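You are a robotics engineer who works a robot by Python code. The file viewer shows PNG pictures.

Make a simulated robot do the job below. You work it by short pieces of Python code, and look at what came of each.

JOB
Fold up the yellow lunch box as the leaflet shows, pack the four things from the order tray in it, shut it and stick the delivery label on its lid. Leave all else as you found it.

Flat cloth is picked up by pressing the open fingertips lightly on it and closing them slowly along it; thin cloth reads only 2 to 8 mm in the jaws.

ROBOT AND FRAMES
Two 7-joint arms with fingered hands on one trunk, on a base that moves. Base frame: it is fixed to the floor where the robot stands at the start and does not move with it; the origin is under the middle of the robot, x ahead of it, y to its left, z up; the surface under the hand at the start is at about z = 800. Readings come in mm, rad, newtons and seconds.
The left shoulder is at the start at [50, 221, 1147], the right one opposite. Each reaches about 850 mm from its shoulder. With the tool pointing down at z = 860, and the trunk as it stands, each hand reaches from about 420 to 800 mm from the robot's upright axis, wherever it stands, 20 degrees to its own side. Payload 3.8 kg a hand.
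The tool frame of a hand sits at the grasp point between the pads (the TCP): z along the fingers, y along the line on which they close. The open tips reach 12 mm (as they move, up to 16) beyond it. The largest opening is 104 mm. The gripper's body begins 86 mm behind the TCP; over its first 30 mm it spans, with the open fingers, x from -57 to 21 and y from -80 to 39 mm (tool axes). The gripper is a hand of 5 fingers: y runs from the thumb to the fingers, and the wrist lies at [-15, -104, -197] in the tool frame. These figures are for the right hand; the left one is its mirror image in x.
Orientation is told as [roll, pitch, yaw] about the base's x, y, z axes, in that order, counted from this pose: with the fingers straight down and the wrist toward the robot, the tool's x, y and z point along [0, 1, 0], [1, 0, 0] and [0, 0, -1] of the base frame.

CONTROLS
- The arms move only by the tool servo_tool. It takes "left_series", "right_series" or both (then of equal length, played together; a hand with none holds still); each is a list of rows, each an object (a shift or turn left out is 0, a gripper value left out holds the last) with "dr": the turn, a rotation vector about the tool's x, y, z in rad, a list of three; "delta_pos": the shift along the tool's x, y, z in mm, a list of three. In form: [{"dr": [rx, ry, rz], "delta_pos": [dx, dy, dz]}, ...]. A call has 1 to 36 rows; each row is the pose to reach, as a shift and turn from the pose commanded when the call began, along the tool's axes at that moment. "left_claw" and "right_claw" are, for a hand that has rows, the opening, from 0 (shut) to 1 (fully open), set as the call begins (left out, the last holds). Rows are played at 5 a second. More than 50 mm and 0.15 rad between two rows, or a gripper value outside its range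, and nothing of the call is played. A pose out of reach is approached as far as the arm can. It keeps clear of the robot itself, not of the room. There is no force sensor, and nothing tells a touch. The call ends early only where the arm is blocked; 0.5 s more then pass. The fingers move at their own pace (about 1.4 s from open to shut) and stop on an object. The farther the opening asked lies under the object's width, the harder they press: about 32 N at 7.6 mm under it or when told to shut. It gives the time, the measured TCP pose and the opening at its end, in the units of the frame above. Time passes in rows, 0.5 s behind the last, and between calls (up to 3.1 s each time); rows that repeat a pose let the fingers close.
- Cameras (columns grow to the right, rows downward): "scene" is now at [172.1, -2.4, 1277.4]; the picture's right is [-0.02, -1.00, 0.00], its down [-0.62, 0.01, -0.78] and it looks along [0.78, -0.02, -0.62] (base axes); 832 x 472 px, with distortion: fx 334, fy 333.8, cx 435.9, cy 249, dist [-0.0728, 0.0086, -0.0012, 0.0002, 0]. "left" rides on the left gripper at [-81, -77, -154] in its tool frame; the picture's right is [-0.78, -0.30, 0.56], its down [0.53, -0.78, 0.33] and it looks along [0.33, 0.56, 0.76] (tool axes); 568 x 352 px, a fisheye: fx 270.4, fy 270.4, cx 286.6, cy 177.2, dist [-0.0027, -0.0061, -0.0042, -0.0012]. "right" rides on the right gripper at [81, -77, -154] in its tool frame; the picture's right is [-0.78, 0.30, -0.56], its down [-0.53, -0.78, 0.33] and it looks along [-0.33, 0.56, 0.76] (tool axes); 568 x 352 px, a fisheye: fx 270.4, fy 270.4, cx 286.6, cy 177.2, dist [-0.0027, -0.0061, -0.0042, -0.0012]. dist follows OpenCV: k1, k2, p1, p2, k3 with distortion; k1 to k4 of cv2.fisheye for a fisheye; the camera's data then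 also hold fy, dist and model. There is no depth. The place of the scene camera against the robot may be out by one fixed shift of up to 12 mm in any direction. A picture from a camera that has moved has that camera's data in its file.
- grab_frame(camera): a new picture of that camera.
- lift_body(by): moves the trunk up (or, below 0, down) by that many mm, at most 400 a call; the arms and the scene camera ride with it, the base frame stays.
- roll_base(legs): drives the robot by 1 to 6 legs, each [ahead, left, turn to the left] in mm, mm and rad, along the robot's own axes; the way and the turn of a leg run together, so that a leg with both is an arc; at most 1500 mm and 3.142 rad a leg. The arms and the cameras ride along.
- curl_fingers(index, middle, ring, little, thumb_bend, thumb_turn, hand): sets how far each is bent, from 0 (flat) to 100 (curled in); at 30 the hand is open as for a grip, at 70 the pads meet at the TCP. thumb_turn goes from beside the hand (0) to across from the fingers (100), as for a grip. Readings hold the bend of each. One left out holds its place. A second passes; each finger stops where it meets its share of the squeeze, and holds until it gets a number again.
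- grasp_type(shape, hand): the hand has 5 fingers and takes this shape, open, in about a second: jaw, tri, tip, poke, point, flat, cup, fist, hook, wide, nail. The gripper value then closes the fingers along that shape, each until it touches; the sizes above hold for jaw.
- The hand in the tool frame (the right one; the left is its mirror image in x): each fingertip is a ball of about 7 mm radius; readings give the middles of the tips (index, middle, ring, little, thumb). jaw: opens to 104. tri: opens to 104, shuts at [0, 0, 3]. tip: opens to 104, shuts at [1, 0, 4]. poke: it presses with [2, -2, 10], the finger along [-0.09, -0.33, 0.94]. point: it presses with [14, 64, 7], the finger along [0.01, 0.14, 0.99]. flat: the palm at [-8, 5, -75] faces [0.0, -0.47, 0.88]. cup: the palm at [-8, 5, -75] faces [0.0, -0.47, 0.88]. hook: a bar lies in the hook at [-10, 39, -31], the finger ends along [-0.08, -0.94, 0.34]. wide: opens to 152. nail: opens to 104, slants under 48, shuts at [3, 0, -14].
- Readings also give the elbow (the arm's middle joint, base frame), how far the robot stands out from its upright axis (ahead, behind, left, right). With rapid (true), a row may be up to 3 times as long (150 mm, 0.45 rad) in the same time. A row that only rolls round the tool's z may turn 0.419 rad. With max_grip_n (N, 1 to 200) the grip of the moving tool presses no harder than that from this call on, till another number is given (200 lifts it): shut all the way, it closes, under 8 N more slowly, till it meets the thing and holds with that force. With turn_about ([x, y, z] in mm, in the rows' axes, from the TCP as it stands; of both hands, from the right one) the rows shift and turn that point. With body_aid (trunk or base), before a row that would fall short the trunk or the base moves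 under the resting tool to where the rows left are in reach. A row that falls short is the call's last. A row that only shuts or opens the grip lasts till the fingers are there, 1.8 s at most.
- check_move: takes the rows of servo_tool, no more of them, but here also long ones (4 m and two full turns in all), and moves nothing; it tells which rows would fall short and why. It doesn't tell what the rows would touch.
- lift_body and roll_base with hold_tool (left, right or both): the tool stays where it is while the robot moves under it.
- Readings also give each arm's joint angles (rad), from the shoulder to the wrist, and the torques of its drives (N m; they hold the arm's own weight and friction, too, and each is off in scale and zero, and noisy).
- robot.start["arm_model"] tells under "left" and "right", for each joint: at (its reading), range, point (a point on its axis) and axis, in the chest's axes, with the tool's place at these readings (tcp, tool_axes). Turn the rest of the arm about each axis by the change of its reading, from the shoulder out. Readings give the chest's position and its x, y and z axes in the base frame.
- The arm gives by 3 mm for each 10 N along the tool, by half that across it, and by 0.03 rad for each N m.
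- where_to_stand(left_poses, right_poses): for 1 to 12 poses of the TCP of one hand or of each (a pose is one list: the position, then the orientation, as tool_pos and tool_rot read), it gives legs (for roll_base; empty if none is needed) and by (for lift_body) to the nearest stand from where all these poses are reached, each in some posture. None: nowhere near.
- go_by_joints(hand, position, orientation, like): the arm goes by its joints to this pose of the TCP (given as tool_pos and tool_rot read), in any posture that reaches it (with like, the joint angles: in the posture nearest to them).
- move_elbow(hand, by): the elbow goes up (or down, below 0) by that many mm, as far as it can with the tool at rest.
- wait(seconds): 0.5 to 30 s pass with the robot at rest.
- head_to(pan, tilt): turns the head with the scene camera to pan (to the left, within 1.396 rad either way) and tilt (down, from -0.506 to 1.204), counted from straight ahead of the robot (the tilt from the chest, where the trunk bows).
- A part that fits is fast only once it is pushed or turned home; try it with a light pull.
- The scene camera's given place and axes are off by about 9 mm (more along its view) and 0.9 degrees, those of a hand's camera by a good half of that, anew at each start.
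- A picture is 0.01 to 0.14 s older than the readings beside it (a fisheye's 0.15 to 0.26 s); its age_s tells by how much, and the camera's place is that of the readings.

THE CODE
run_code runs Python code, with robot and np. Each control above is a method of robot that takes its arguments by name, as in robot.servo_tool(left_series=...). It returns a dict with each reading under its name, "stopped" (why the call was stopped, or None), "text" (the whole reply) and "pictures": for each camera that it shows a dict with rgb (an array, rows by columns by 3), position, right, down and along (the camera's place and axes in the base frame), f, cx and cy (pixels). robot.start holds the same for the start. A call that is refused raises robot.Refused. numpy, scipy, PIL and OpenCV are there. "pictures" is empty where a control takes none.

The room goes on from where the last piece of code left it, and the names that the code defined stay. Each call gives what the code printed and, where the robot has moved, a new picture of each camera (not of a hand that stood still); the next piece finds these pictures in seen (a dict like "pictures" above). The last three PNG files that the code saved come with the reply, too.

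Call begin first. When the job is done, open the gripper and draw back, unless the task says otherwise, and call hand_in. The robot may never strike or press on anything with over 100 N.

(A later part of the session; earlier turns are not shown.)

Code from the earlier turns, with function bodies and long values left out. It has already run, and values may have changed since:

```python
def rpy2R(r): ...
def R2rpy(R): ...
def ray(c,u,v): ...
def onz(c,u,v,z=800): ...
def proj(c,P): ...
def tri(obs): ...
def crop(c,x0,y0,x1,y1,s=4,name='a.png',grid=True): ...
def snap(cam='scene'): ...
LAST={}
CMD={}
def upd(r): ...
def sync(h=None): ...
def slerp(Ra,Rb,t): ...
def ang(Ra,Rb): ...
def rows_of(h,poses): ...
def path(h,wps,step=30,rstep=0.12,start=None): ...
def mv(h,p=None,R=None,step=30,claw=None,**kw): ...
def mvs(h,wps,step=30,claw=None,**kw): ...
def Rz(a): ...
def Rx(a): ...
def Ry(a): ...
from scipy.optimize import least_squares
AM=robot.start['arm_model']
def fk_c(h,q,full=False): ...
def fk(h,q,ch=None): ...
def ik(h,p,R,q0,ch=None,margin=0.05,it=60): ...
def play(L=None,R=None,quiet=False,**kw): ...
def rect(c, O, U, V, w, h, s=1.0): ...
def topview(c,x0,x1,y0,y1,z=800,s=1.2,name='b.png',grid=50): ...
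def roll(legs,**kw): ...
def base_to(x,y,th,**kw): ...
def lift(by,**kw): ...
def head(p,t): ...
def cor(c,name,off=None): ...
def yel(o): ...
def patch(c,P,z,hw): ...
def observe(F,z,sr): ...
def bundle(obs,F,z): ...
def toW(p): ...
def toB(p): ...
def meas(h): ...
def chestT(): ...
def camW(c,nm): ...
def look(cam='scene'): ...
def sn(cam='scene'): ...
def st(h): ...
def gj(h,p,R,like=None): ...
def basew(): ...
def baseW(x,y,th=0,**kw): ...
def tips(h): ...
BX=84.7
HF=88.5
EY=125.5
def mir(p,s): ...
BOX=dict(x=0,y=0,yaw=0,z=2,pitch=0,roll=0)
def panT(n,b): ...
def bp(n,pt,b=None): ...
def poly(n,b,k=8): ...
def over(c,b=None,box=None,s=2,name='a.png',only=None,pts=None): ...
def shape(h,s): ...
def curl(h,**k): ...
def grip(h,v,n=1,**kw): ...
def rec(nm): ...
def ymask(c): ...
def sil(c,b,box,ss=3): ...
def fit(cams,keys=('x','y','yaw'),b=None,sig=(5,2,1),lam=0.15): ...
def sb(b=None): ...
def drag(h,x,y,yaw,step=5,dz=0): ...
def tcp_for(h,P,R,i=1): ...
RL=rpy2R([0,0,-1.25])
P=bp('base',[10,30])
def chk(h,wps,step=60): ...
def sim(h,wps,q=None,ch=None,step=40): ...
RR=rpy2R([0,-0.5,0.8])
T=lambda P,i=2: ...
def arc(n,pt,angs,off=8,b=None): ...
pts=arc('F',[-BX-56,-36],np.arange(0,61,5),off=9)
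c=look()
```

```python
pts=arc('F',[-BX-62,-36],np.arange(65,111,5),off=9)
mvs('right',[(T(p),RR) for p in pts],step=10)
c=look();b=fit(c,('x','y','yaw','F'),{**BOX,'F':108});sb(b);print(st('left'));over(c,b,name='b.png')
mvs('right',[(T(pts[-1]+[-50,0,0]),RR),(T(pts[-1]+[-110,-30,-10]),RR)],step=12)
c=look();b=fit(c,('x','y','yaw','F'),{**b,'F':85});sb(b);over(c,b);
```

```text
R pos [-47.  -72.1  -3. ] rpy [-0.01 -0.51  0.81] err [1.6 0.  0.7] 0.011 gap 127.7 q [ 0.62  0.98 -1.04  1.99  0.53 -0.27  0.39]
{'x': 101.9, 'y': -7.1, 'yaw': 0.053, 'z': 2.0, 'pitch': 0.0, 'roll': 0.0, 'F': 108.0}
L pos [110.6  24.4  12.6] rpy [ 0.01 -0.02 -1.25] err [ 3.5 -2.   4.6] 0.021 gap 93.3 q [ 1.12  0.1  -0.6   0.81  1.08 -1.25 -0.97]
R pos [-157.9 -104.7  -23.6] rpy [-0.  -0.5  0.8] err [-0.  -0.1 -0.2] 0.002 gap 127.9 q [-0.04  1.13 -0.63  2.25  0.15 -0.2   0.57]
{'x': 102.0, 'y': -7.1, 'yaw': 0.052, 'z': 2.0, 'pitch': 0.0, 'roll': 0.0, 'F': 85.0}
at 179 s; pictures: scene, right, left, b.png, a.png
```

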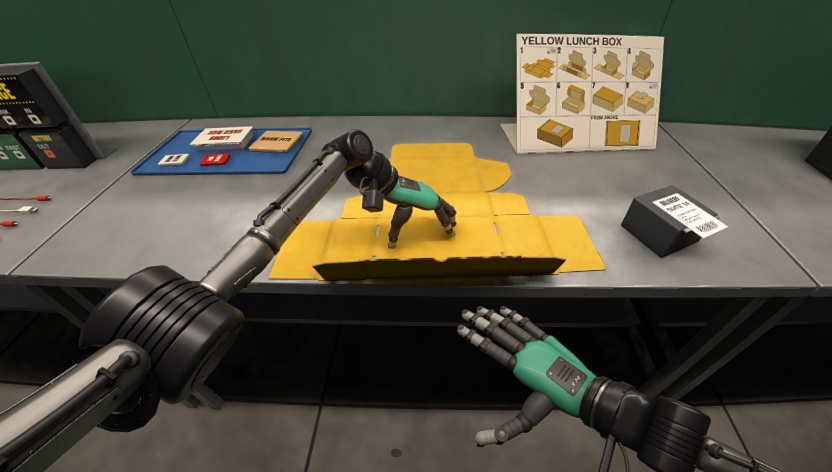

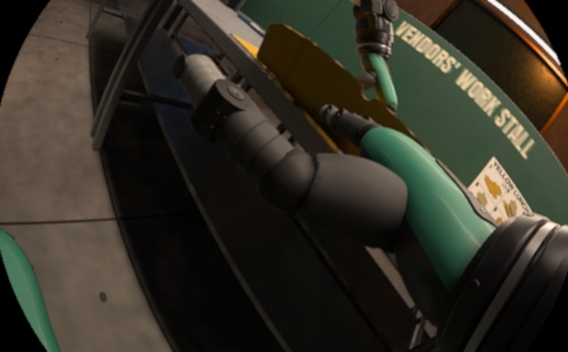

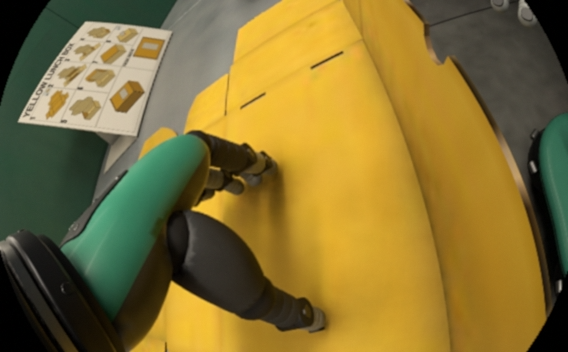

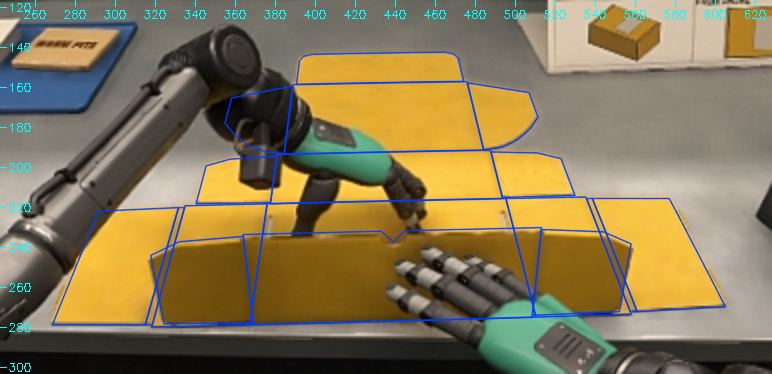

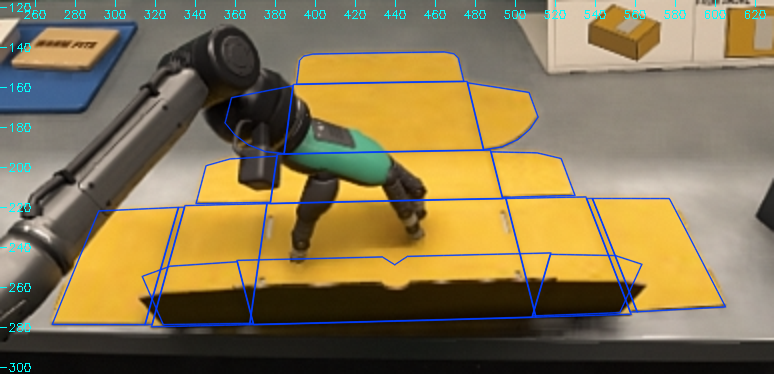

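```python
def fitp(obs,keys,b=None,prior=None):
    # obs: (cam,panel,(x,y),(u,v))
    b=dict(b or BOX);x0=np.array([b.get(k,0) for k in keys],float);sc=np.array([0.005 if k in('yaw','pitch','roll') else 1. for k in keys])
    def f(x):
        bb={**b,**dict(zip(keys,x0+x*sc))};return np.r_[np.concatenate([proj(c,bp(n,p,bb))[0]-uv for c,n,p,uv in obs]),x*0.01]
    s=least_squares(f,np.zeros(len(keys)));b.update(dict(zip(keys,map(float,x0+s.x*sc))));print('res',s.fun[:2*len(obs)].round(1));return b
BOX.update(b);BOX.update(fitp([(c,'F',(-BX-HF,0),(440,257))],['F']));sb()
mv('left',CMD['left'][0]+[0,0,25],None,quiet=True)
P=bp('base',[45,20]);RL=rpy2R([0,0,-1.3])
mvs('left',[([P[0],P[1],30],RL),([P[0],P[1],8],RL,10)])
pts=arc('F',[-BX-66,-20],np.arange(55,136,5),off=9)
mvs('right',[(T(pts[0]+[-30,0,0]),RR,25)]+[(T(p),RR) for p in pts],step=10)
c=look();b=fit(c,('x','y','yaw'),{**BOX,'F':133});sb(b);print(st('left'));over(c,b,name='b.png')
mvs('right',[(T(p),RR) for p in pts[::-2]]+[(T(pts[0]+[-40,-30,10]),RR)],step=20)
c=look();b=fit(c,('x','y','yaw'),{**b,'F':90});sb(b);over(c,b);
```

```text
res [ 0.3 -0. ]
{'x': 102.0, 'y': -7.1, 'yaw': 0.052, 'z': 2.0, 'pitch': 0.0, 'roll': 0.0, 'F': 70.0}
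left hand out of reach, approached as far as the arm can: row 2 (row 2: the arm is stretched; short by 10.0 mm and 0.017 rad)
STOPPED None
L pos [136.8  17.8  31.5] rpy [-0.   -0.   -1.29] err [-9.1  2.6 23.5] 0.015 gap 98.8 q [ 1.4  -0.08 -0.56  0.26  1.12 -1.2  -1.21]
Traceback (most recent call last):
  File "code32", line 11, in <module>
    mvs('left',[([P[0],P[1],30],RL),([P[0],P[1],8],RL,10)])
    ~~~^^^^^^^^^^^^^^^^^^^^^^^^^^^^^^^^^^^^^^^^^^^^^^^^^^^^
  File "code4", line 58, in mvs
    return play(**{h[0].upper():s},**kw)
  File "code7", line 54, in play
    raise RuntimeError('move cut short')
RuntimeError: move cut short
at 183 s; pictures: scene, left
```

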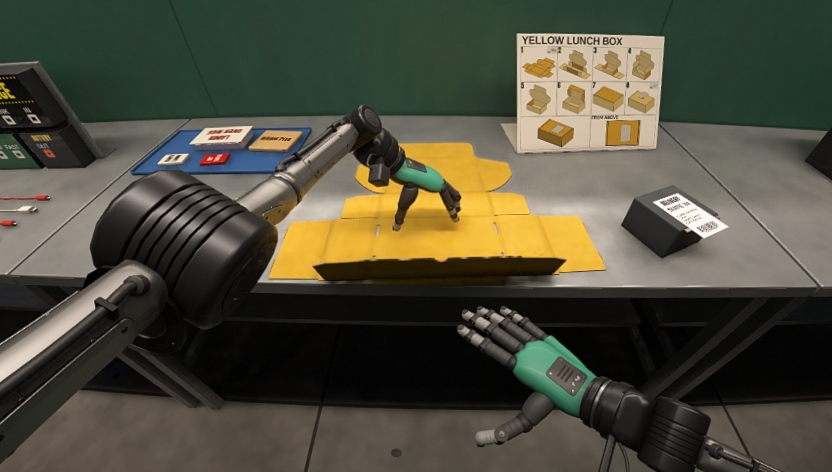

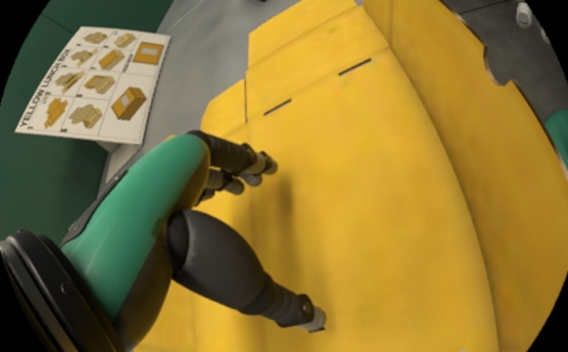

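```python
mvs('right',[(T([-70,-120,140]),RR)],quiet=True)
mv('left',[90,20,110],RL,quiet=True)
baseW(-480,0,0)
mvs('left',[([P[0],P[1],100],RL),([P[0],P[1],30],RL),([P[0],P[1],8],RL,10)])
pts=arc('F',[-BX-66,-20],np.arange(55,136,5),off=9)
mvs('right',[(T(pts[0]+[-20,-20,80]),RR,25),(T(pts[0]+[-15,0,0]),RR,25)]+[(T(p),RR) for p in pts],step=10)
c=look();b=fit(c,('x','y','yaw'),{**BOX,'F':133});sb(b);print(st('left'));over(c,b,name='b.png')
mvs('right',[(T(p),RR) for p in pts[::-2]]+[(T(pts[0]+[-10,-30,10]),RR)],step=20)
c=look();b=fit(c,('x','y','yaw'),{**b,'F':90});sb(b);over(c,b);
```

```text
[] None [-50.5, 160.3, 0.146]
base [-478.963   -0.927    0.002]
L pos [145.4  13.9  13.5] rpy [ 0.   -0.01 -1.3 ] err [-0.4 -1.3  5.5] 0.012 gap 98.4 q [ 1.08  0.12 -0.65  0.92  1.09 -1.27 -0.93]
right hand out of reach, approached as far as the arm can: row 3 (row 3: joint 4 at its end (1 is at the shoulder); short by 19.0 mm and 0.0 rad)
STOPPED None
R pos [-112.3 -101.2   66.6] rpy [-0.  -0.5  0.8] err [-97.1 -40.9  77.4] 0.004 gap 127.9 q [-0.08  1.37 -0.43  2.51  0.18 -0.31  0.8 ]
Traceback (most recent call last):
  File "code33", line 7, in <module>
    mvs('right',[(T(pts[0]+[-20,-20,80]),RR,25),(T(pts[0]+[-15,0,0]),RR,25)]+[(T(p),RR) for p in pts],step=10)
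    ~~~^^^^^^^^^^^^^^^^^^^^^^^^^^^^^^^^^^^^^^^^^^^^^^^^^^^^^^^^^^^^^^^^^^^^^^^^^^^^^^^^^^^^^^^^^^^^^^^^^^^^^^^
  File "code4", line 58, in mvs
    return play(**{h[0].upper():s},**kw)
  File "code7", line 54, in play
    raise RuntimeError('move cut short')
RuntimeError: move cut short
at 192 s; pictures: scene, right, left
```

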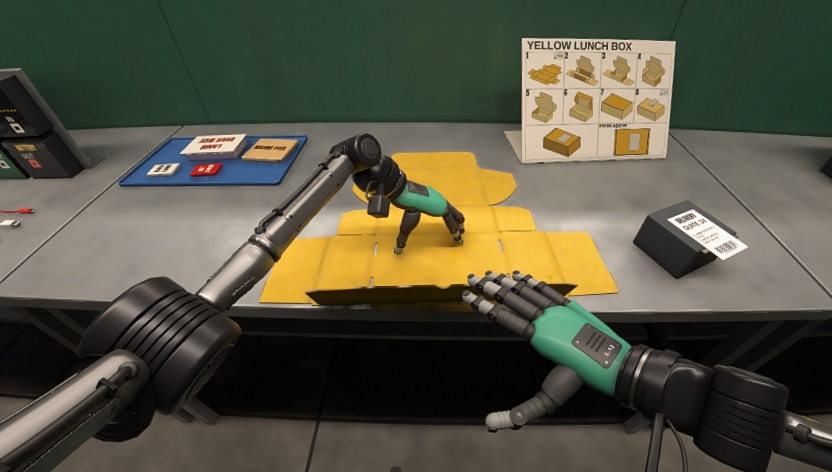

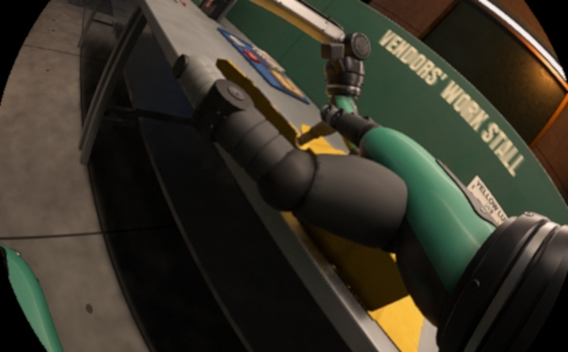

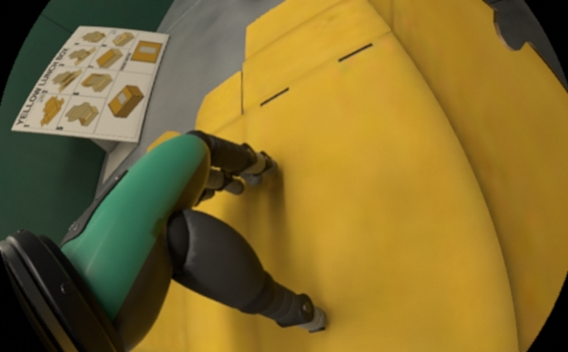

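```python
_play=play
def play(L=None,R=None,quiet=False,check=True,**kw):
    if check and 'body_aid' not in kw:
        n=max(len(L or []),len(R or []));a={}
        for h,s in(('left',L),('right',R)):
            if s:
                s=list(s)+[s[-1]]*(n-len(s))
                if n>36: s=[s[i] for i in np.linspace(0,n-1,36).astype(int)]
                a[h+'_series']=rows_of(h,s)
        t=robot.check_move(**a)['text']
        if 'every row is in reach' not in t: raise RuntimeError(f'PRECHECK [{n} rows] '+'\n'.join(l for l in t.split('\n') if 'fingertips' not in l))
    return _play(L,R,quiet,**kw)
RR=rpy2R([0,-0.45,0.95])
pts=arc('F',[-BX-66,-30],np.arange(65,136,5),off=9)
mvs('right',[(T(pts[0]+[-22,-40,75]),RR,25),(T(pts[0]+[-20,-20,0]),RR,25)]+[(T(p),RR) for p in pts],step=10)
c=look();b=fit(c,('x','y','yaw'),{**BOX,'F':133});sb(b);print(st('left'));over(c,b,name='b.png')
mvs('right',[(T(p),RR) for p in pts[::-2]]+[(T(pts[0]+[-10,-30,0]),RR)],step=20)
c=look();b=fit(c,('x','y','yaw'),{**b,'F':90});sb(b);over(c,b);
```

```text
R pos [-12.4 -83.2  -6. ] rpy [-0.01 -0.46  0.95] err [-1.4  0.4  1.1] 0.011 gap 127.9 q [ 0.65  1.04 -1.04  1.97  1.28 -0.28 -0.36]
{'x': 112.0, 'y': -7.7, 'yaw': 0.051, 'z': 2.0, 'pitch': 0.0, 'roll': 0.0, 'F': 133.0}
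L pos [146.8  11.6  13.5] rpy [ 0.01 -0.01 -1.29] err [ 1.  -3.6  5.5] 0.018 gap 104.0 q [ 1.08  0.12 -0.65  0.91  1.09 -1.27 -0.93]
R pos [ -97.7 -116.8   -6.3] rpy [ 0.   -0.45  0.94] err [ 1.9 -0.2 -0.2] 0.006 gap 127.9 q [ 0.39  1.32 -0.97  2.23  0.99 -0.11 -0.09]
{'x': 112.3, 'y': -7.6, 'yaw': 0.05, 'z': 2.0, 'pitch': 0.0, 'roll': 0.0, 'F': 90.0}
at 200 s; pictures: scene, right, b.png, a.png
```

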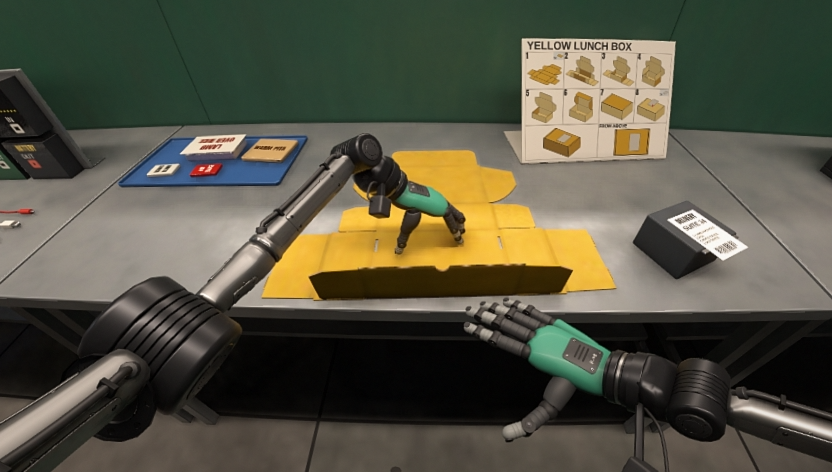

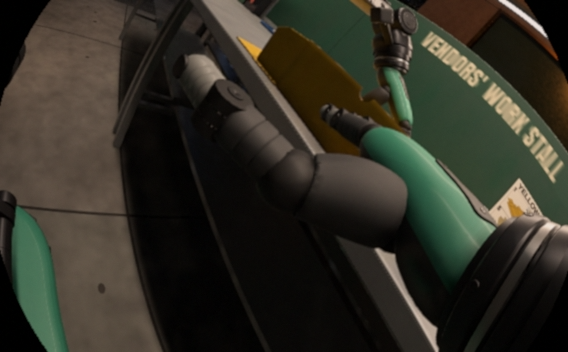

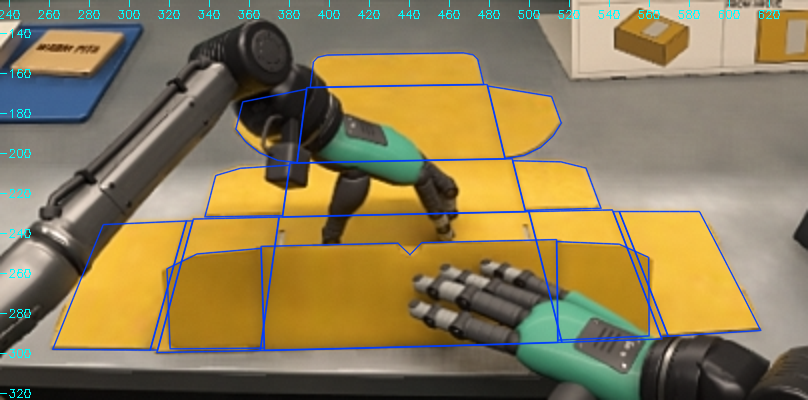

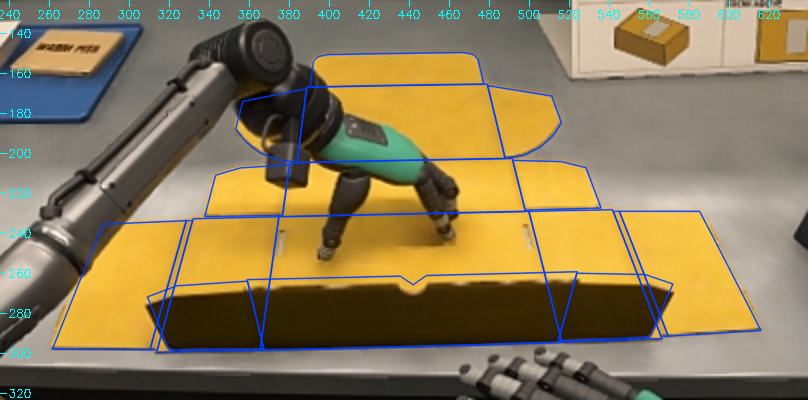

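```python
BOX.update(b);BOX.update(fitp([(c,'F',(-BX-HF,EY),(359,266.5)),(c,'F',(-BX-HF,-EY),(525,263.5))],['F']));sb()
pts=arc('F',[-BX-68,-30],np.arange(78,134,5),off=9)
mvs('right',[(T(pts[0]+[-10,0,0]),RR,25)]+[(T(p),RR) for p in pts],step=10)
c=look();b=fit(c,('x','y','yaw'),{**BOX,'F':133});sb(b);print(st('left'))
mvs('right',[(T(p),RR) for p in pts[::-2]]+[(T(pts[0]+[-30,-30,0]),RR)],step=20)
c=look();b=fit(c,('x','y','yaw'),{**b,'F':90});sb(b);over(c,b,s=3);
```

```text
res [-0.8  0.5 -0.1 -0.6]
{'x': 112.3, 'y': -7.6, 'yaw': 0.05, 'z': 2.0, 'pitch': 0.0, 'roll': 0.0, 'F': 85.1}
R pos [ -2.8 -84.2  -1.3] rpy [-0.   -0.45  0.96] err [-0.6 -0.1  2.3] 0.006 gap 127.9 q [ 0.68  1.04 -1.05  1.95  1.34 -0.29 -0.4 ]
{'x': 112.2, 'y': -7.4, 'yaw': 0.05, 'z': 2.0, 'pitch': 0.0, 'roll': 0.0, 'F': 133.0}
L pos [146.6  11.5  13.5] rpy [ 0.01 -0.01 -1.29] err [ 0.7 -3.7  5.5] 0.017 gap 103.3 q [ 1.08  0.12 -0.65  0.91  1.09 -1.27 -0.93]
R pos [ -93.7 -115.6    6.5] rpy [ 0.   -0.45  0.94] err [0.3 0.8 0.1] 0.005 gap 127.9 q [ 0.41  1.34 -0.95  2.25  1.03 -0.14 -0.09]
{'x': 115.4, 'y': -7.9, 'yaw': 0.055, 'z': 2.0, 'pitch': 0.0, 'roll': 0.0, 'F': 90.0}
at 206 s; pictures: scene, right, a.png
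```

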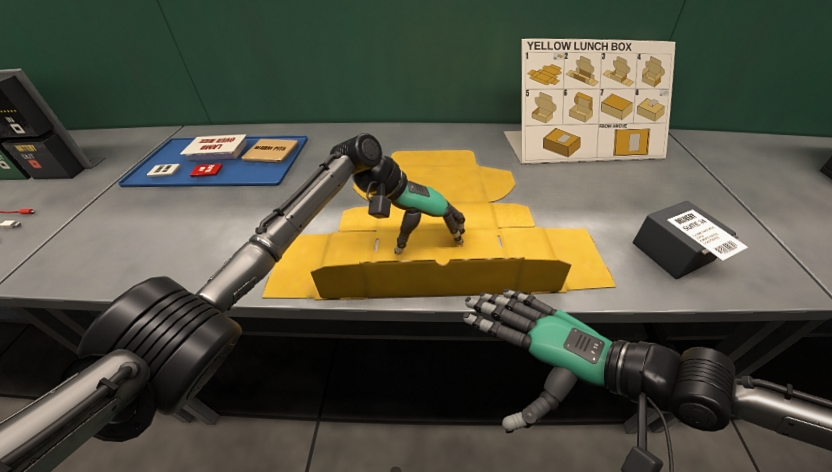

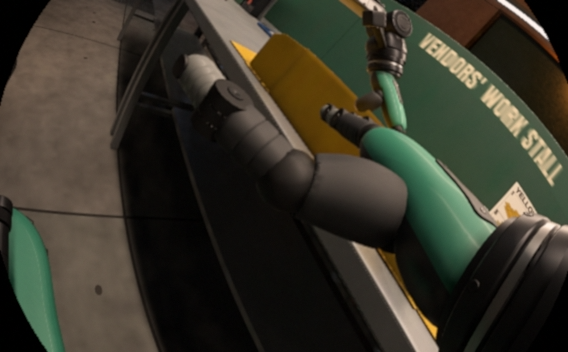

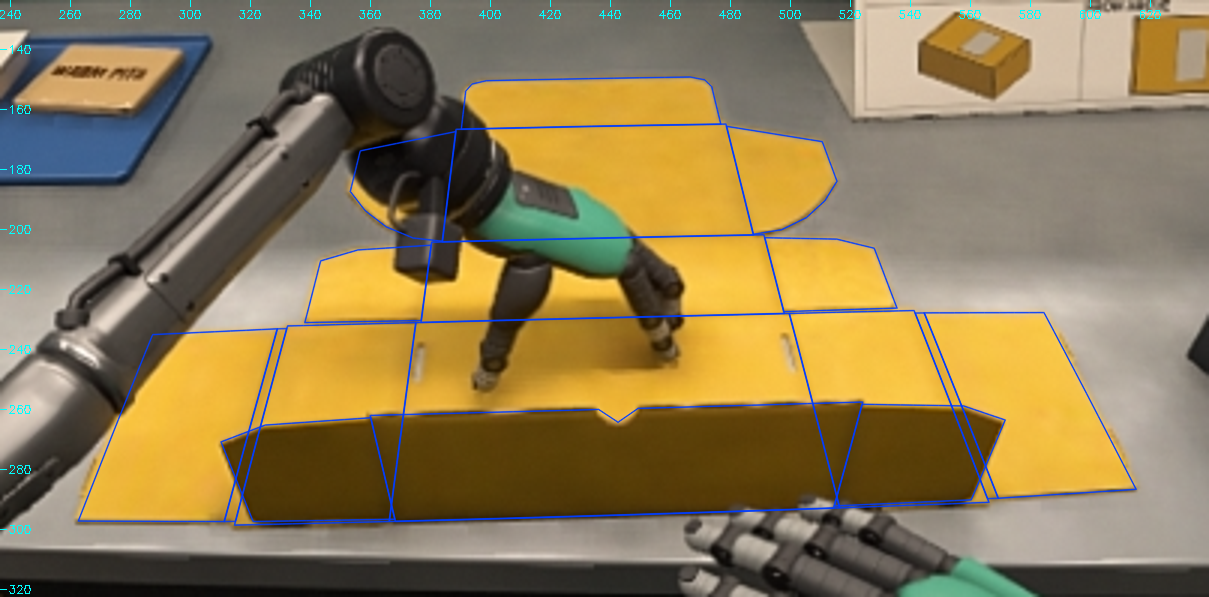

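```python
def ymask(c):
    o=c['rgb'].astype(np.float32);y=(o[...,0]*0.5+o[...,1]*0.5-o[...,2])/(o[...,0]+10)
    m=np.clip((y-0.25)/0.25,0,1)*np.clip((o[...,0]-24)/16,0,1)*(o[...,0]>o[...,1])*(o[...,1]>0.45*o[...,0])
    return m.astype(np.float32)
mvs('left',[(CMD['left'][0]+[0,0,130],None,20),([60,300,200],rpy2R([0,-0.1,-0.6]))])
mvs('right',[([-80,-150,100],None),([20,-90,160],rpy2R([0,0,0.3]))])
shape('right','jaw');grip('right',0.55)
c=look();BOX.update(fit(c,('x','y','yaw'),{**BOX,'F':91}));sb();over(c,s=3);
```

```text
L pos [ 55.8 298.6 199.5] rpy [ 0.  -0.1 -0.6] err [-4.2 -1.4 -0.5] 0.002 gap 104.0 q [ 0.68  0.84 -0.04  1.84  1.21 -1.52 -0.24]
R pos [ 21.7 -92.9 161.2] rpy [-0.  -0.   0.3] err [ 1.7 -2.9  1.2] 0.006 gap 127.9 q [ 1.17  0.77 -0.95  2.1   0.86 -1.5   0.79]
{'x': 114.0, 'y': -7.3, 'yaw': 0.055, 'z': 2.0, 'pitch': 0.0, 'roll': 0.0, 'F': 91.0}
at 216 s; pictures: scene, right, left, a.png
```

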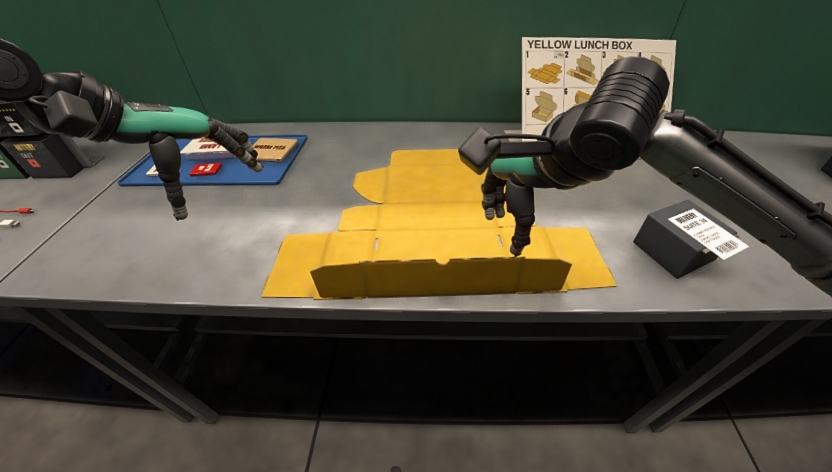

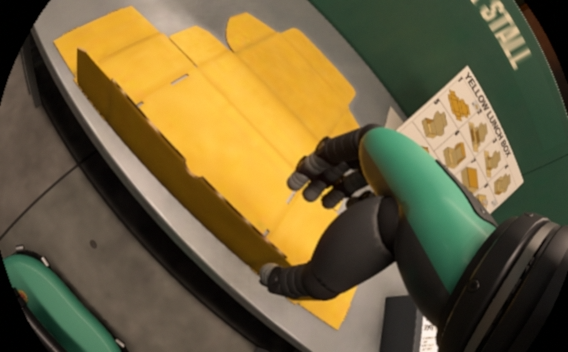

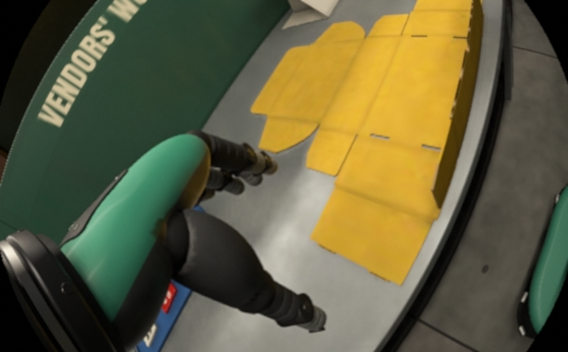

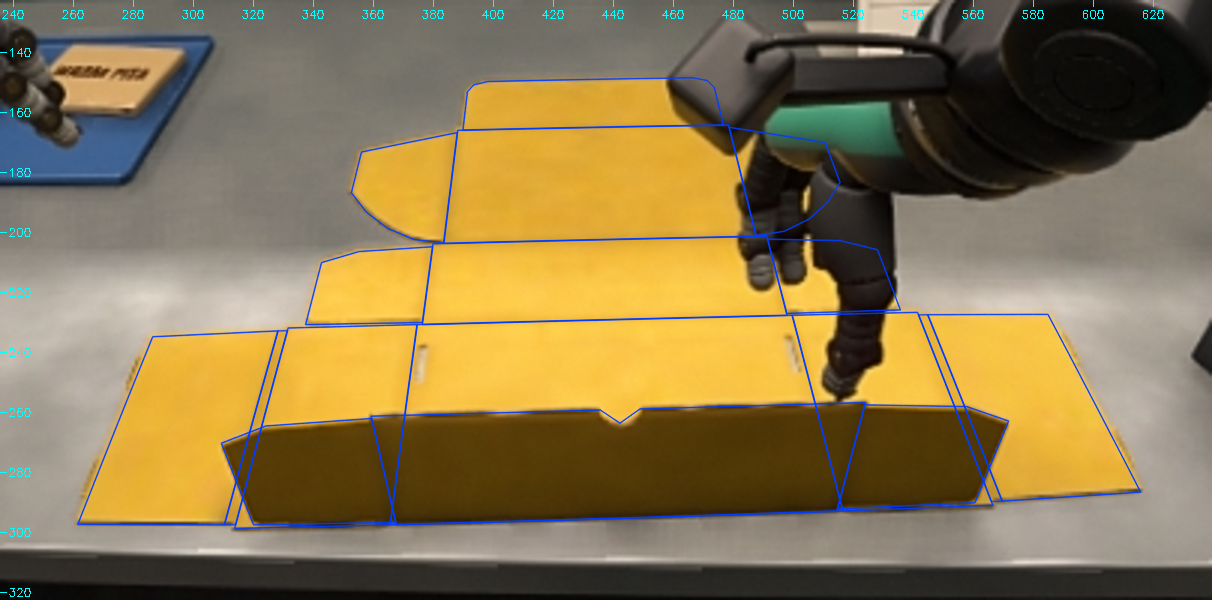

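```python
P=bp('F',[-BX-45,-30,-1]);RR=rpy2R([0,0,BOX['yaw']])
mvs('right',[([P[0],P[1],130],RR),(P,RR,20)])
grip('right',0,2);print(st('right'),LAST['right_fingertips'])
drag('right',130,-30,0.45,step=8)
c=look();b=fit(c,sig=(9,5,2,1));sb(b);over(c,b);
```

```text
R pos [ 31.3 -44.5  45.9] rpy [-0.    0.    0.05] err [ 0.4 -2.5 -1.1] 0.002 gap 57.2 q [ 1.04  0.58 -1.17  1.94  0.48 -1.47  1.12]
R pos [ 31.2 -44.2  46. ] rpy [-0.    0.    0.06] err [ 0.3 -2.3 -1. ] 0.003 gap 0.0 q [ 1.04  0.58 -1.17  1.94  0.48 -1.47  1.11] [[7.6, 4.3, 3.2], [-10.1, 4.5, 3.4], [-27.6, 2.2, 0.5], [-42.0, 0.6, -11.8], [1.5, -7.4, 1.4]]
R pos [ 68.5 -93.1  47.4] rpy [ 0.   -0.    0.45] err [1.9 0.8 0.4] 0.004 gap 0.0 q [ 1.09  0.76 -1.12  1.84  0.82 -1.11  0.57]
{'x': 143.6, 'y': -48.1, 'yaw': 0.159, 'z': 2.0, 'pitch': 0.0, 'roll': 0.0, 'F': 91.0}
at 224 s; pictures: scene, right, a.png
```

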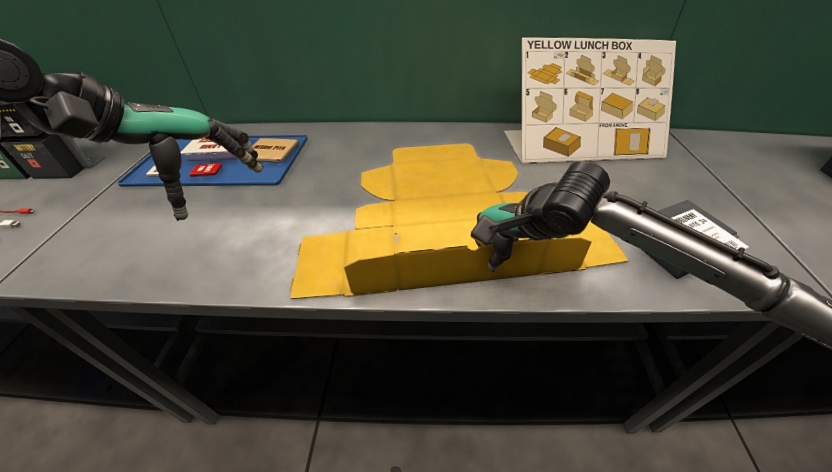

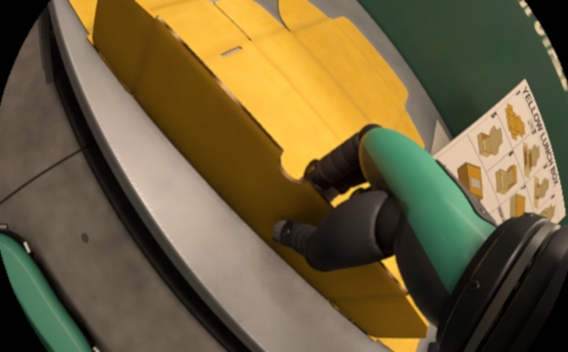

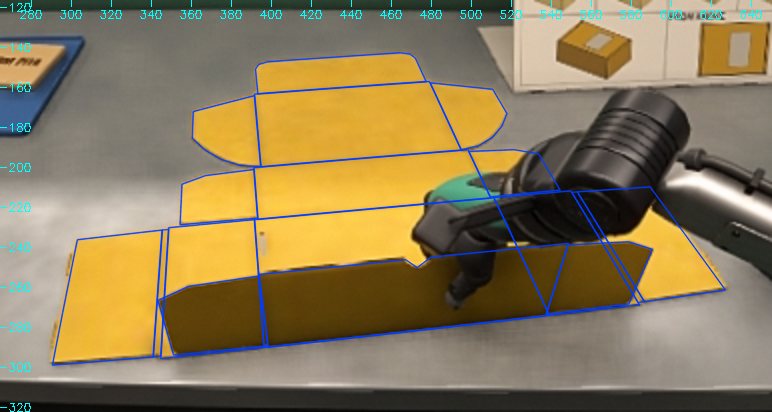

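```python
BOX.update(b)
shape('left','poke');upd(robot.wait(seconds=0.5));print(LAST['left_fingertips'])
RL=rpy2R([0,0,-0.1])
def bl(pt,b=None): return bp('base',pt,b)
P=bl([-BX+25,105,58])
mvs('left',[(tcp_for('left',P+[0,0,90],RL,0),RL),(tcp_for('left',P,RL,0),RL,20)])
Rb,tb=panT('base',BOX);gR=Rb.T@(CMD['right'][0]-tb);print(gR)
def turn2(x,y,yaw,n=None):
    L=[];R=[];b0=dict(BOX);n=n or int(max(np.hypot(x-b0['x'],y-b0['y']),abs(yaw-b0['yaw'])*150)/7)+1
    yr0=R2rpy(CMD['right'][1])[2]
    for t in np.linspace(0,1,n+1):
        b={**b0,'x':b0['x']+(x-b0['x'])*t,'y':b0['y']+(y-b0['y'])*t,'yaw':b0['yaw']+(yaw-b0['yaw'])*t}
        L.append((tcp_for('left',bl([-BX+8,105,58],b),RL,0),RL));R.append((bl(gR,b),rpy2R([0,0,yr0+(yaw-yr0)*t])))
    play(L,R);BOX.update(b)
turn2(135,-30,0.7)
c=look();b=fit(c,sig=(9,5,2,1));sb(b);over(c,b);
```

```text
[[-2.2, -0.1, 3.5], [9.0, -3.1, -46.7], [25.2, -6.8, -55.9], [37.1, -8.2, -60.9], [-6.8, -3.3, -39.8]]
L pos [66.1 46.3 71.2] rpy [-0.01 -0.   -0.1 ] err [-2.3 -2.1  7.7] 0.007 gap 0.0 q [ 0.81  0.35 -0.76  1.83  0.32 -1.55  0.72]
[-83.259 -33.146  45.011]
L pos [ 8.1  1.3 65.3] rpy [-0.  -0.  -0.1] err [-0.3 -1.4  2.4] 0.006 gap 0.0 q [ 0.74  0.3  -0.86  1.97  0.2  -1.67  0.84]
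R pos [  93.5 -110.3   47.8] rpy [-0.   0.   0.7] err [ 0.8 -1.3  0.8] 0.002 gap 0.0 q [ 1.13  0.76 -1.11  1.67  1.1  -1.    0.11]
{'x': 145.0, 'y': -34.1, 'yaw': 0.643, 'z': 2.0, 'pitch': 0.0, 'roll': 0.0, 'F': 91.0}
at 232 s; pictures: scene, right, left, a.png
```

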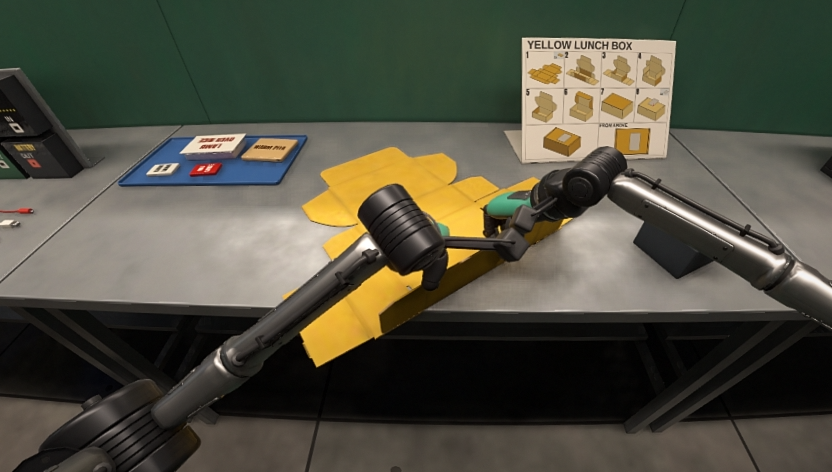

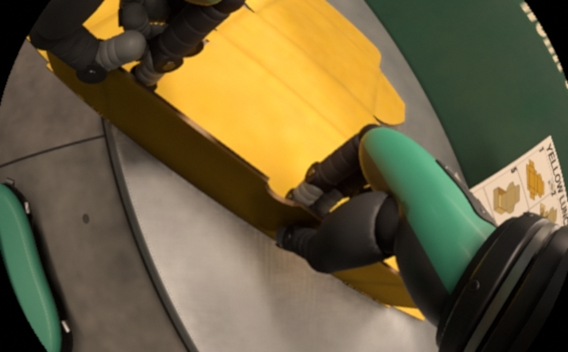

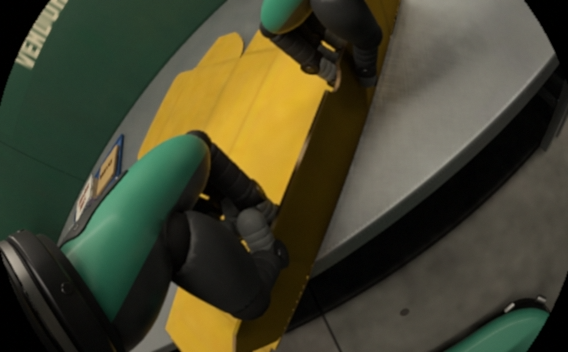

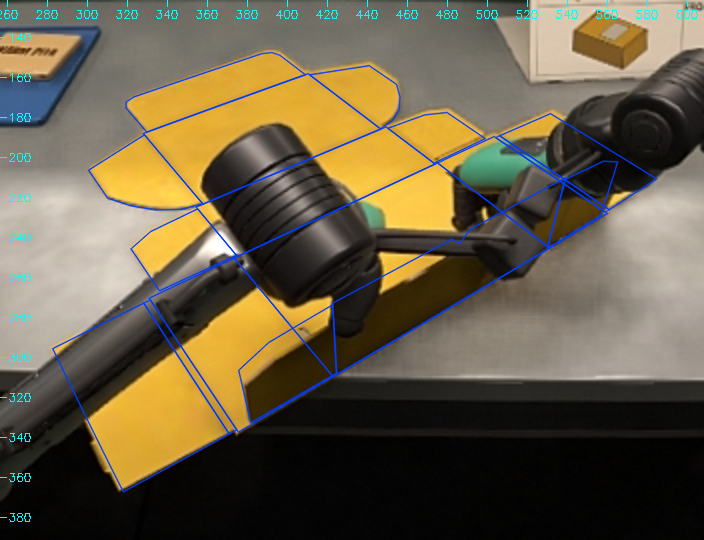

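```python
BOX.update(x=135,y=-30,yaw=0.7)
RL=rpy2R([0,0,-0.2])
turn2(125,-45,1.15)
c=look();b=fit(c,b={**BOX,'yaw':1.1,'x':133},sig=(9,5,2,1));sb(b);over(c,b);
```

```text
L pos [ -4.5 -69.6  66.2] rpy [ 0.01  0.   -0.17] err [1.3 0.3 2.9] 0.037 gap 0.0 q [ 0.81  0.13 -0.97  1.85  0.15 -1.69  0.86]
R pos [ 119.2 -135.1   47.1] rpy [-0.    0.    1.15] err [-2.1 -0.6  0.1] 0.003 gap 0.0 q [ 1.2   0.66 -1.07  1.32  1.54 -1.1  -0.69]
{'x': 125.9, 'y': -47.6, 'yaw': 1.084, 'z': 2.0, 'pitch': 0.0, 'roll': 0.0, 'F': 91.0}
at 235 s; pictures: scene, right, left, a.png
```

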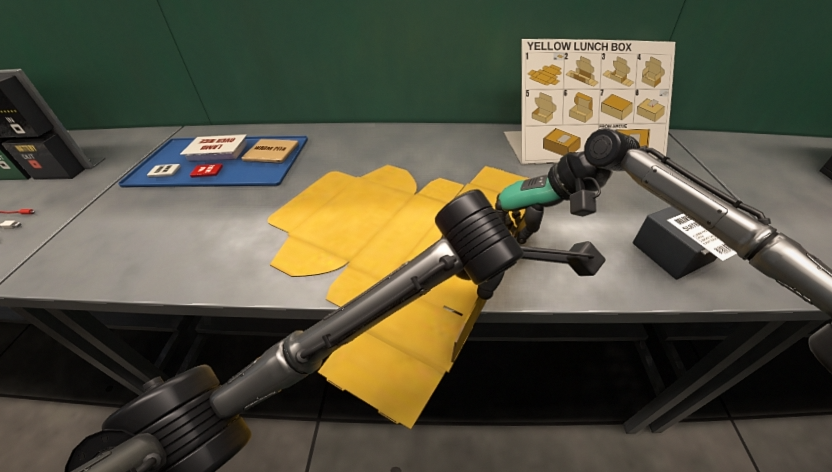

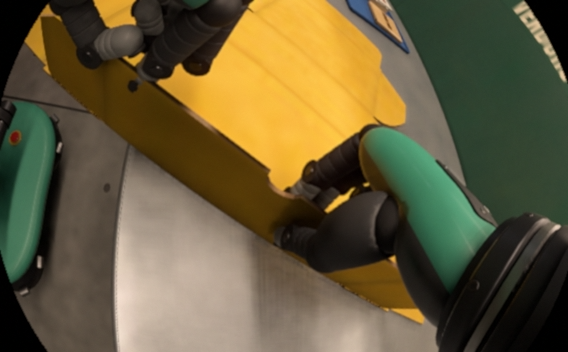

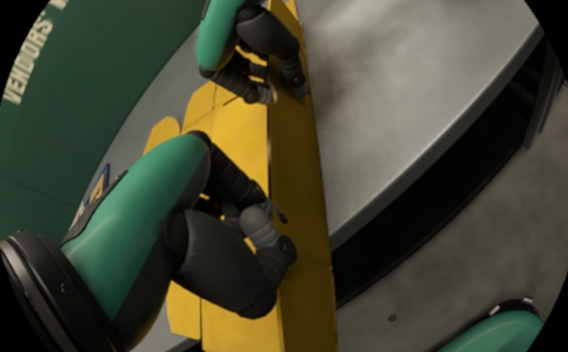

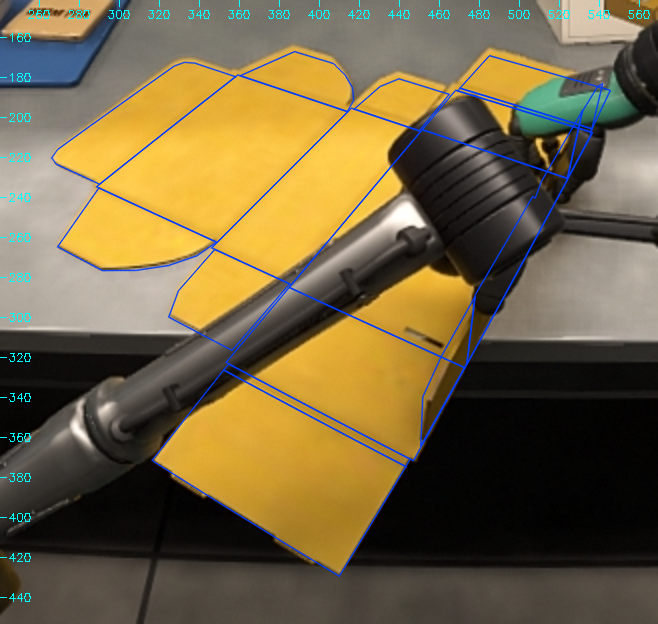

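```python
mv('left',CMD['left'][0]+[0,8,6],None)
curl('left',thumb_bend=30,thumb_turn=40);upd(robot.wait(seconds=0.5));print(LAST['left_fingertips'],st('left'))
BOX.update(x=125,y=-45,yaw=1.1)
RL=rpy2R([0,0,-0.1])
turn2(128,-45,1.6)
c=look();b=fit(c,b={**BOX,'yaw':1.55},sig=(9,5,2,1));sb(b);over(c,b);
```

```text
L pos [ -7.5 -63.7  70.2] rpy [ 0.  -0.  -0.2] err [-1.7 -1.8  0.9] 0.005 gap 0.0 q [ 0.83  0.18 -0.98  1.89  0.21 -1.67  0.87]
[[-3.2, -6.2, 0.3], [9.0, -3.1, -46.7], [25.2, -6.8, -55.9], [37.1, -8.2, -60.9], [-67.7, -55.8, -19.4]] L pos [ -7.  -63.9  70.5] rpy [ 0.  -0.  -0.2] err [-1.2 -2.   1.2] 0.005 gap 69.2 q [ 0.83  0.18 -0.98  1.89  0.21 -1.67  0.86]
L pos [  29.5 -123.9   62.1] rpy [-0.   0.  -0.1] err [-2.2 -1.8  1.8] 0.001 gap 82.0 q [ 0.97 -0.02 -1.06  1.55  0.18 -1.61  0.99]
R pos [ 164.7 -127.3   47. ] rpy [ 0.  -0.   1.6] err [ 1.1 -0.  -0. ] 0.003 gap 0.0 q [ 1.42  0.23 -1.04  0.47  1.68 -1.44 -1.49]
{'x': 128.3, 'y': -42.7, 'yaw': 1.577, 'z': 2.0, 'pitch': 0.0, 'roll': 0.0, 'F': 91.0}
at 241 s; pictures: scene, right, left, a.png
```

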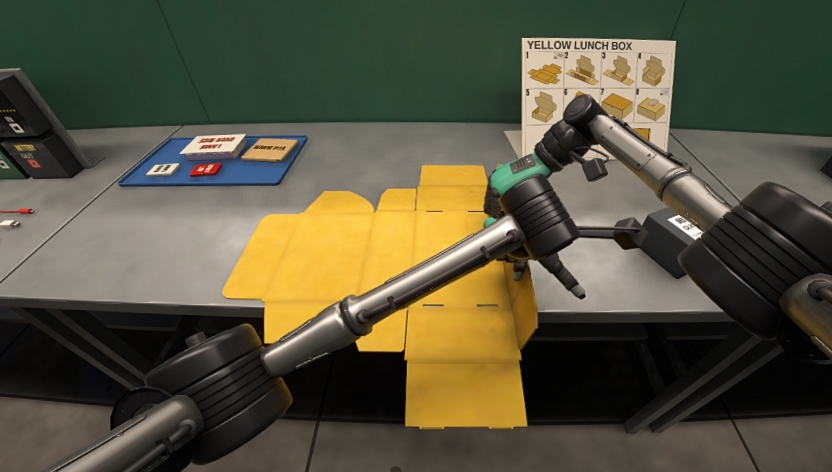

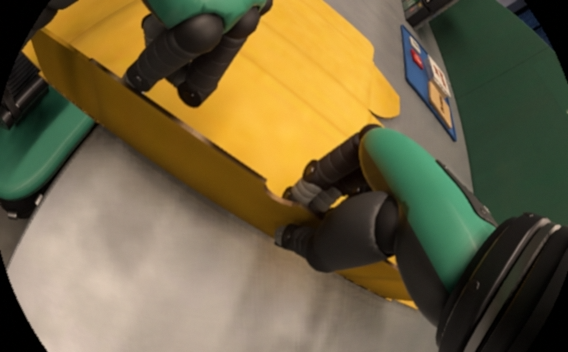

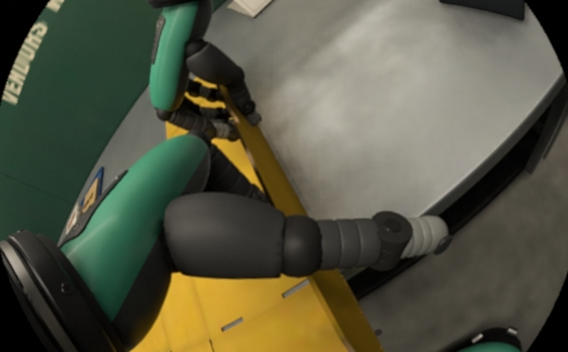

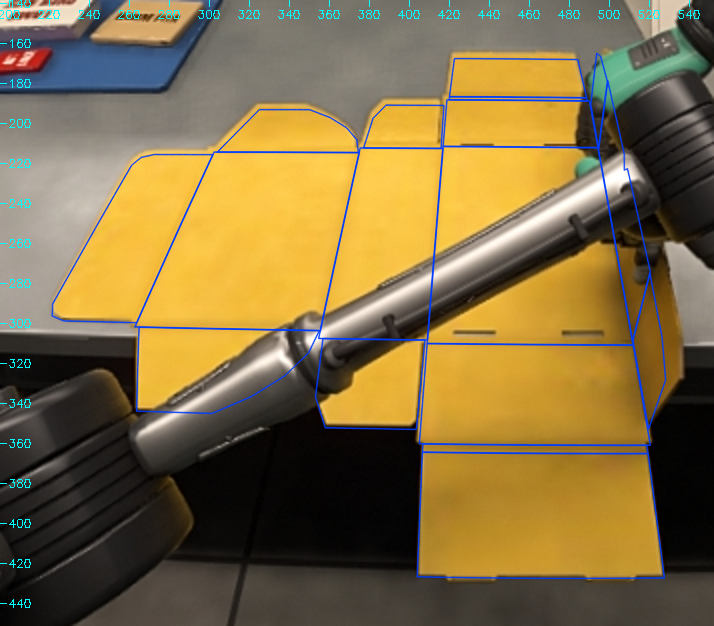

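```python
mvs('left',[(CMD['left'][0]+[0,15,0],None,8),(CMD['left'][0]+[0,15,90],None,20),([0,250,220],rpy2R([0,-0.2,-0.3]))])
grip('right',0.5,2)
mvs('right',[(CMD['right'][0]+[-10,0,90],None,20),([40,-250,220],rpy2R([0,-0.2,0.5]))])
c=look();BOX.update(fit(c,('x','y','yaw','Sl','F'),b={**b,'F':88},sig=(4,2,1)));sb();over(c);
```

```text
L pos [ -1.9 247.4 220.1] rpy [-0.01 -0.2  -0.3 ] err [-1.9 -2.6  0.1] 0.007 gap 81.6 q [ 0.72  1.48 -0.41  2.3   1.21 -1.    0.57]
R pos [  41.5 -252.2  221.8] rpy [-0.   -0.2   0.49] err [ 1.5 -2.2  1.8] 0.007 gap 51.2 q [ 1.16  1.37 -0.85  2.07  1.42 -0.95  0.2 ]
{'x': 143.1, 'y': -40.8, 'yaw': 1.417, 'z': 2.0, 'pitch': 0.0, 'roll': 0.0, 'F': 86.5, 'Sl': -0.6}
at 251 s; pictures: scene, right, left, a.png
```

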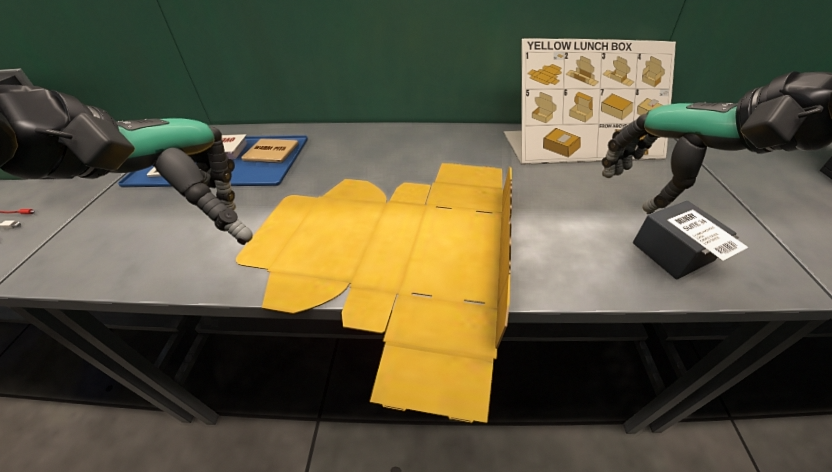

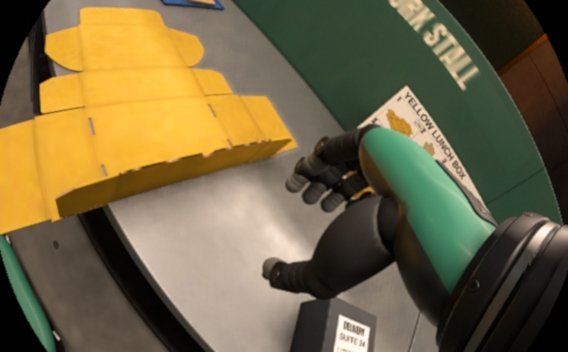

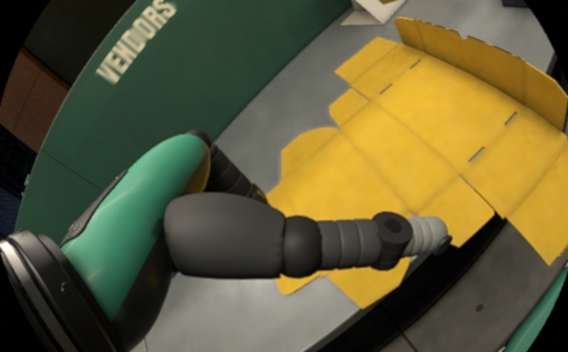

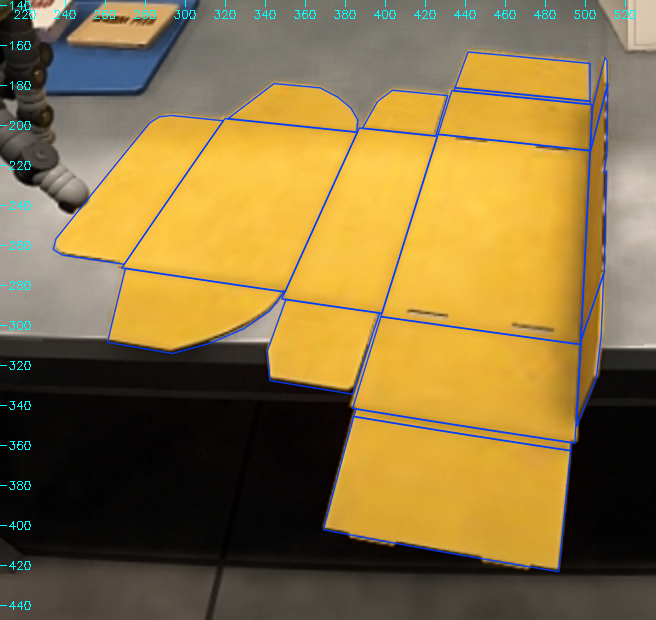

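```python
def flathand(h):
    shape(h,'cup');curl(h,index=2,middle=0,ring=2,little=0,thumb_turn=0,thumb_bend=50);upd(robot.wait(seconds=0.5))
flathand('left');print(LAST['left_fingertips'])
RL=rpy2R([0,-0.3,-0.3])
P=bl([290,-20,0])
TL=lambda P,i=1: tcp_for('left',P,RL,i)
mvs('left',[(TL([P[0],P[1],60]),RL),(TL([P[0],P[1],11]),RL,15)]);print(tips('left')[:,2])
mv('left',CMD['left'][0]+[0,0,-6],RL);print(tips('left')[:,2])
mv('left',CMD['left'][0]+[-70,0,0],RL,step=4)
c=look();BOX.update(fit(c,b={**BOX,'yaw':1.55,'x':133},sig=(9,5,2,1)));sb()
```

```text
[[-10.8, 94.2, -21.8], [9.5, 106.2, -19.3], [33.1, 95.7, -22.0], [55.1, 74.5, -36.4], [-98.9, -10.7, -61.0]]
L pos [111.1 259.7 -36.9] rpy [ 0.  -0.3 -0.3] err [-1.8 -2.2  1.9] 0.004 gap 128.1 q [ 0.52  0.94 -0.7   1.66  0.68 -0.51  0.35]
[11.994 13.227 12.716 20.177 31.295]
L pos [111.2 260.3 -41.6] rpy [ 0.01 -0.31 -0.3 ] err [-1.7 -1.6  3.2] 0.008 gap 128.1 q [ 0.52  0.93 -0.7   1.65  0.67 -0.49  0.35]
[ 9.293  8.623  8.449 15.874 26.199]
L pos [ 41.6 260.9 -44.9] rpy [ 0.  -0.3 -0.3] err [-1.2 -1.  -0.1] 0.003 gap 129.5 q [ 0.22  1.07 -0.54  1.9   0.48 -0.48  0.57]
{'x': 132.3, 'y': -43.6, 'yaw': 1.473, 'z': 2.0, 'pitch': 0.0, 'roll': 0.0, 'F': 86.5, 'Sl': -0.6}
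at 261 s; pictures: scene, left
```

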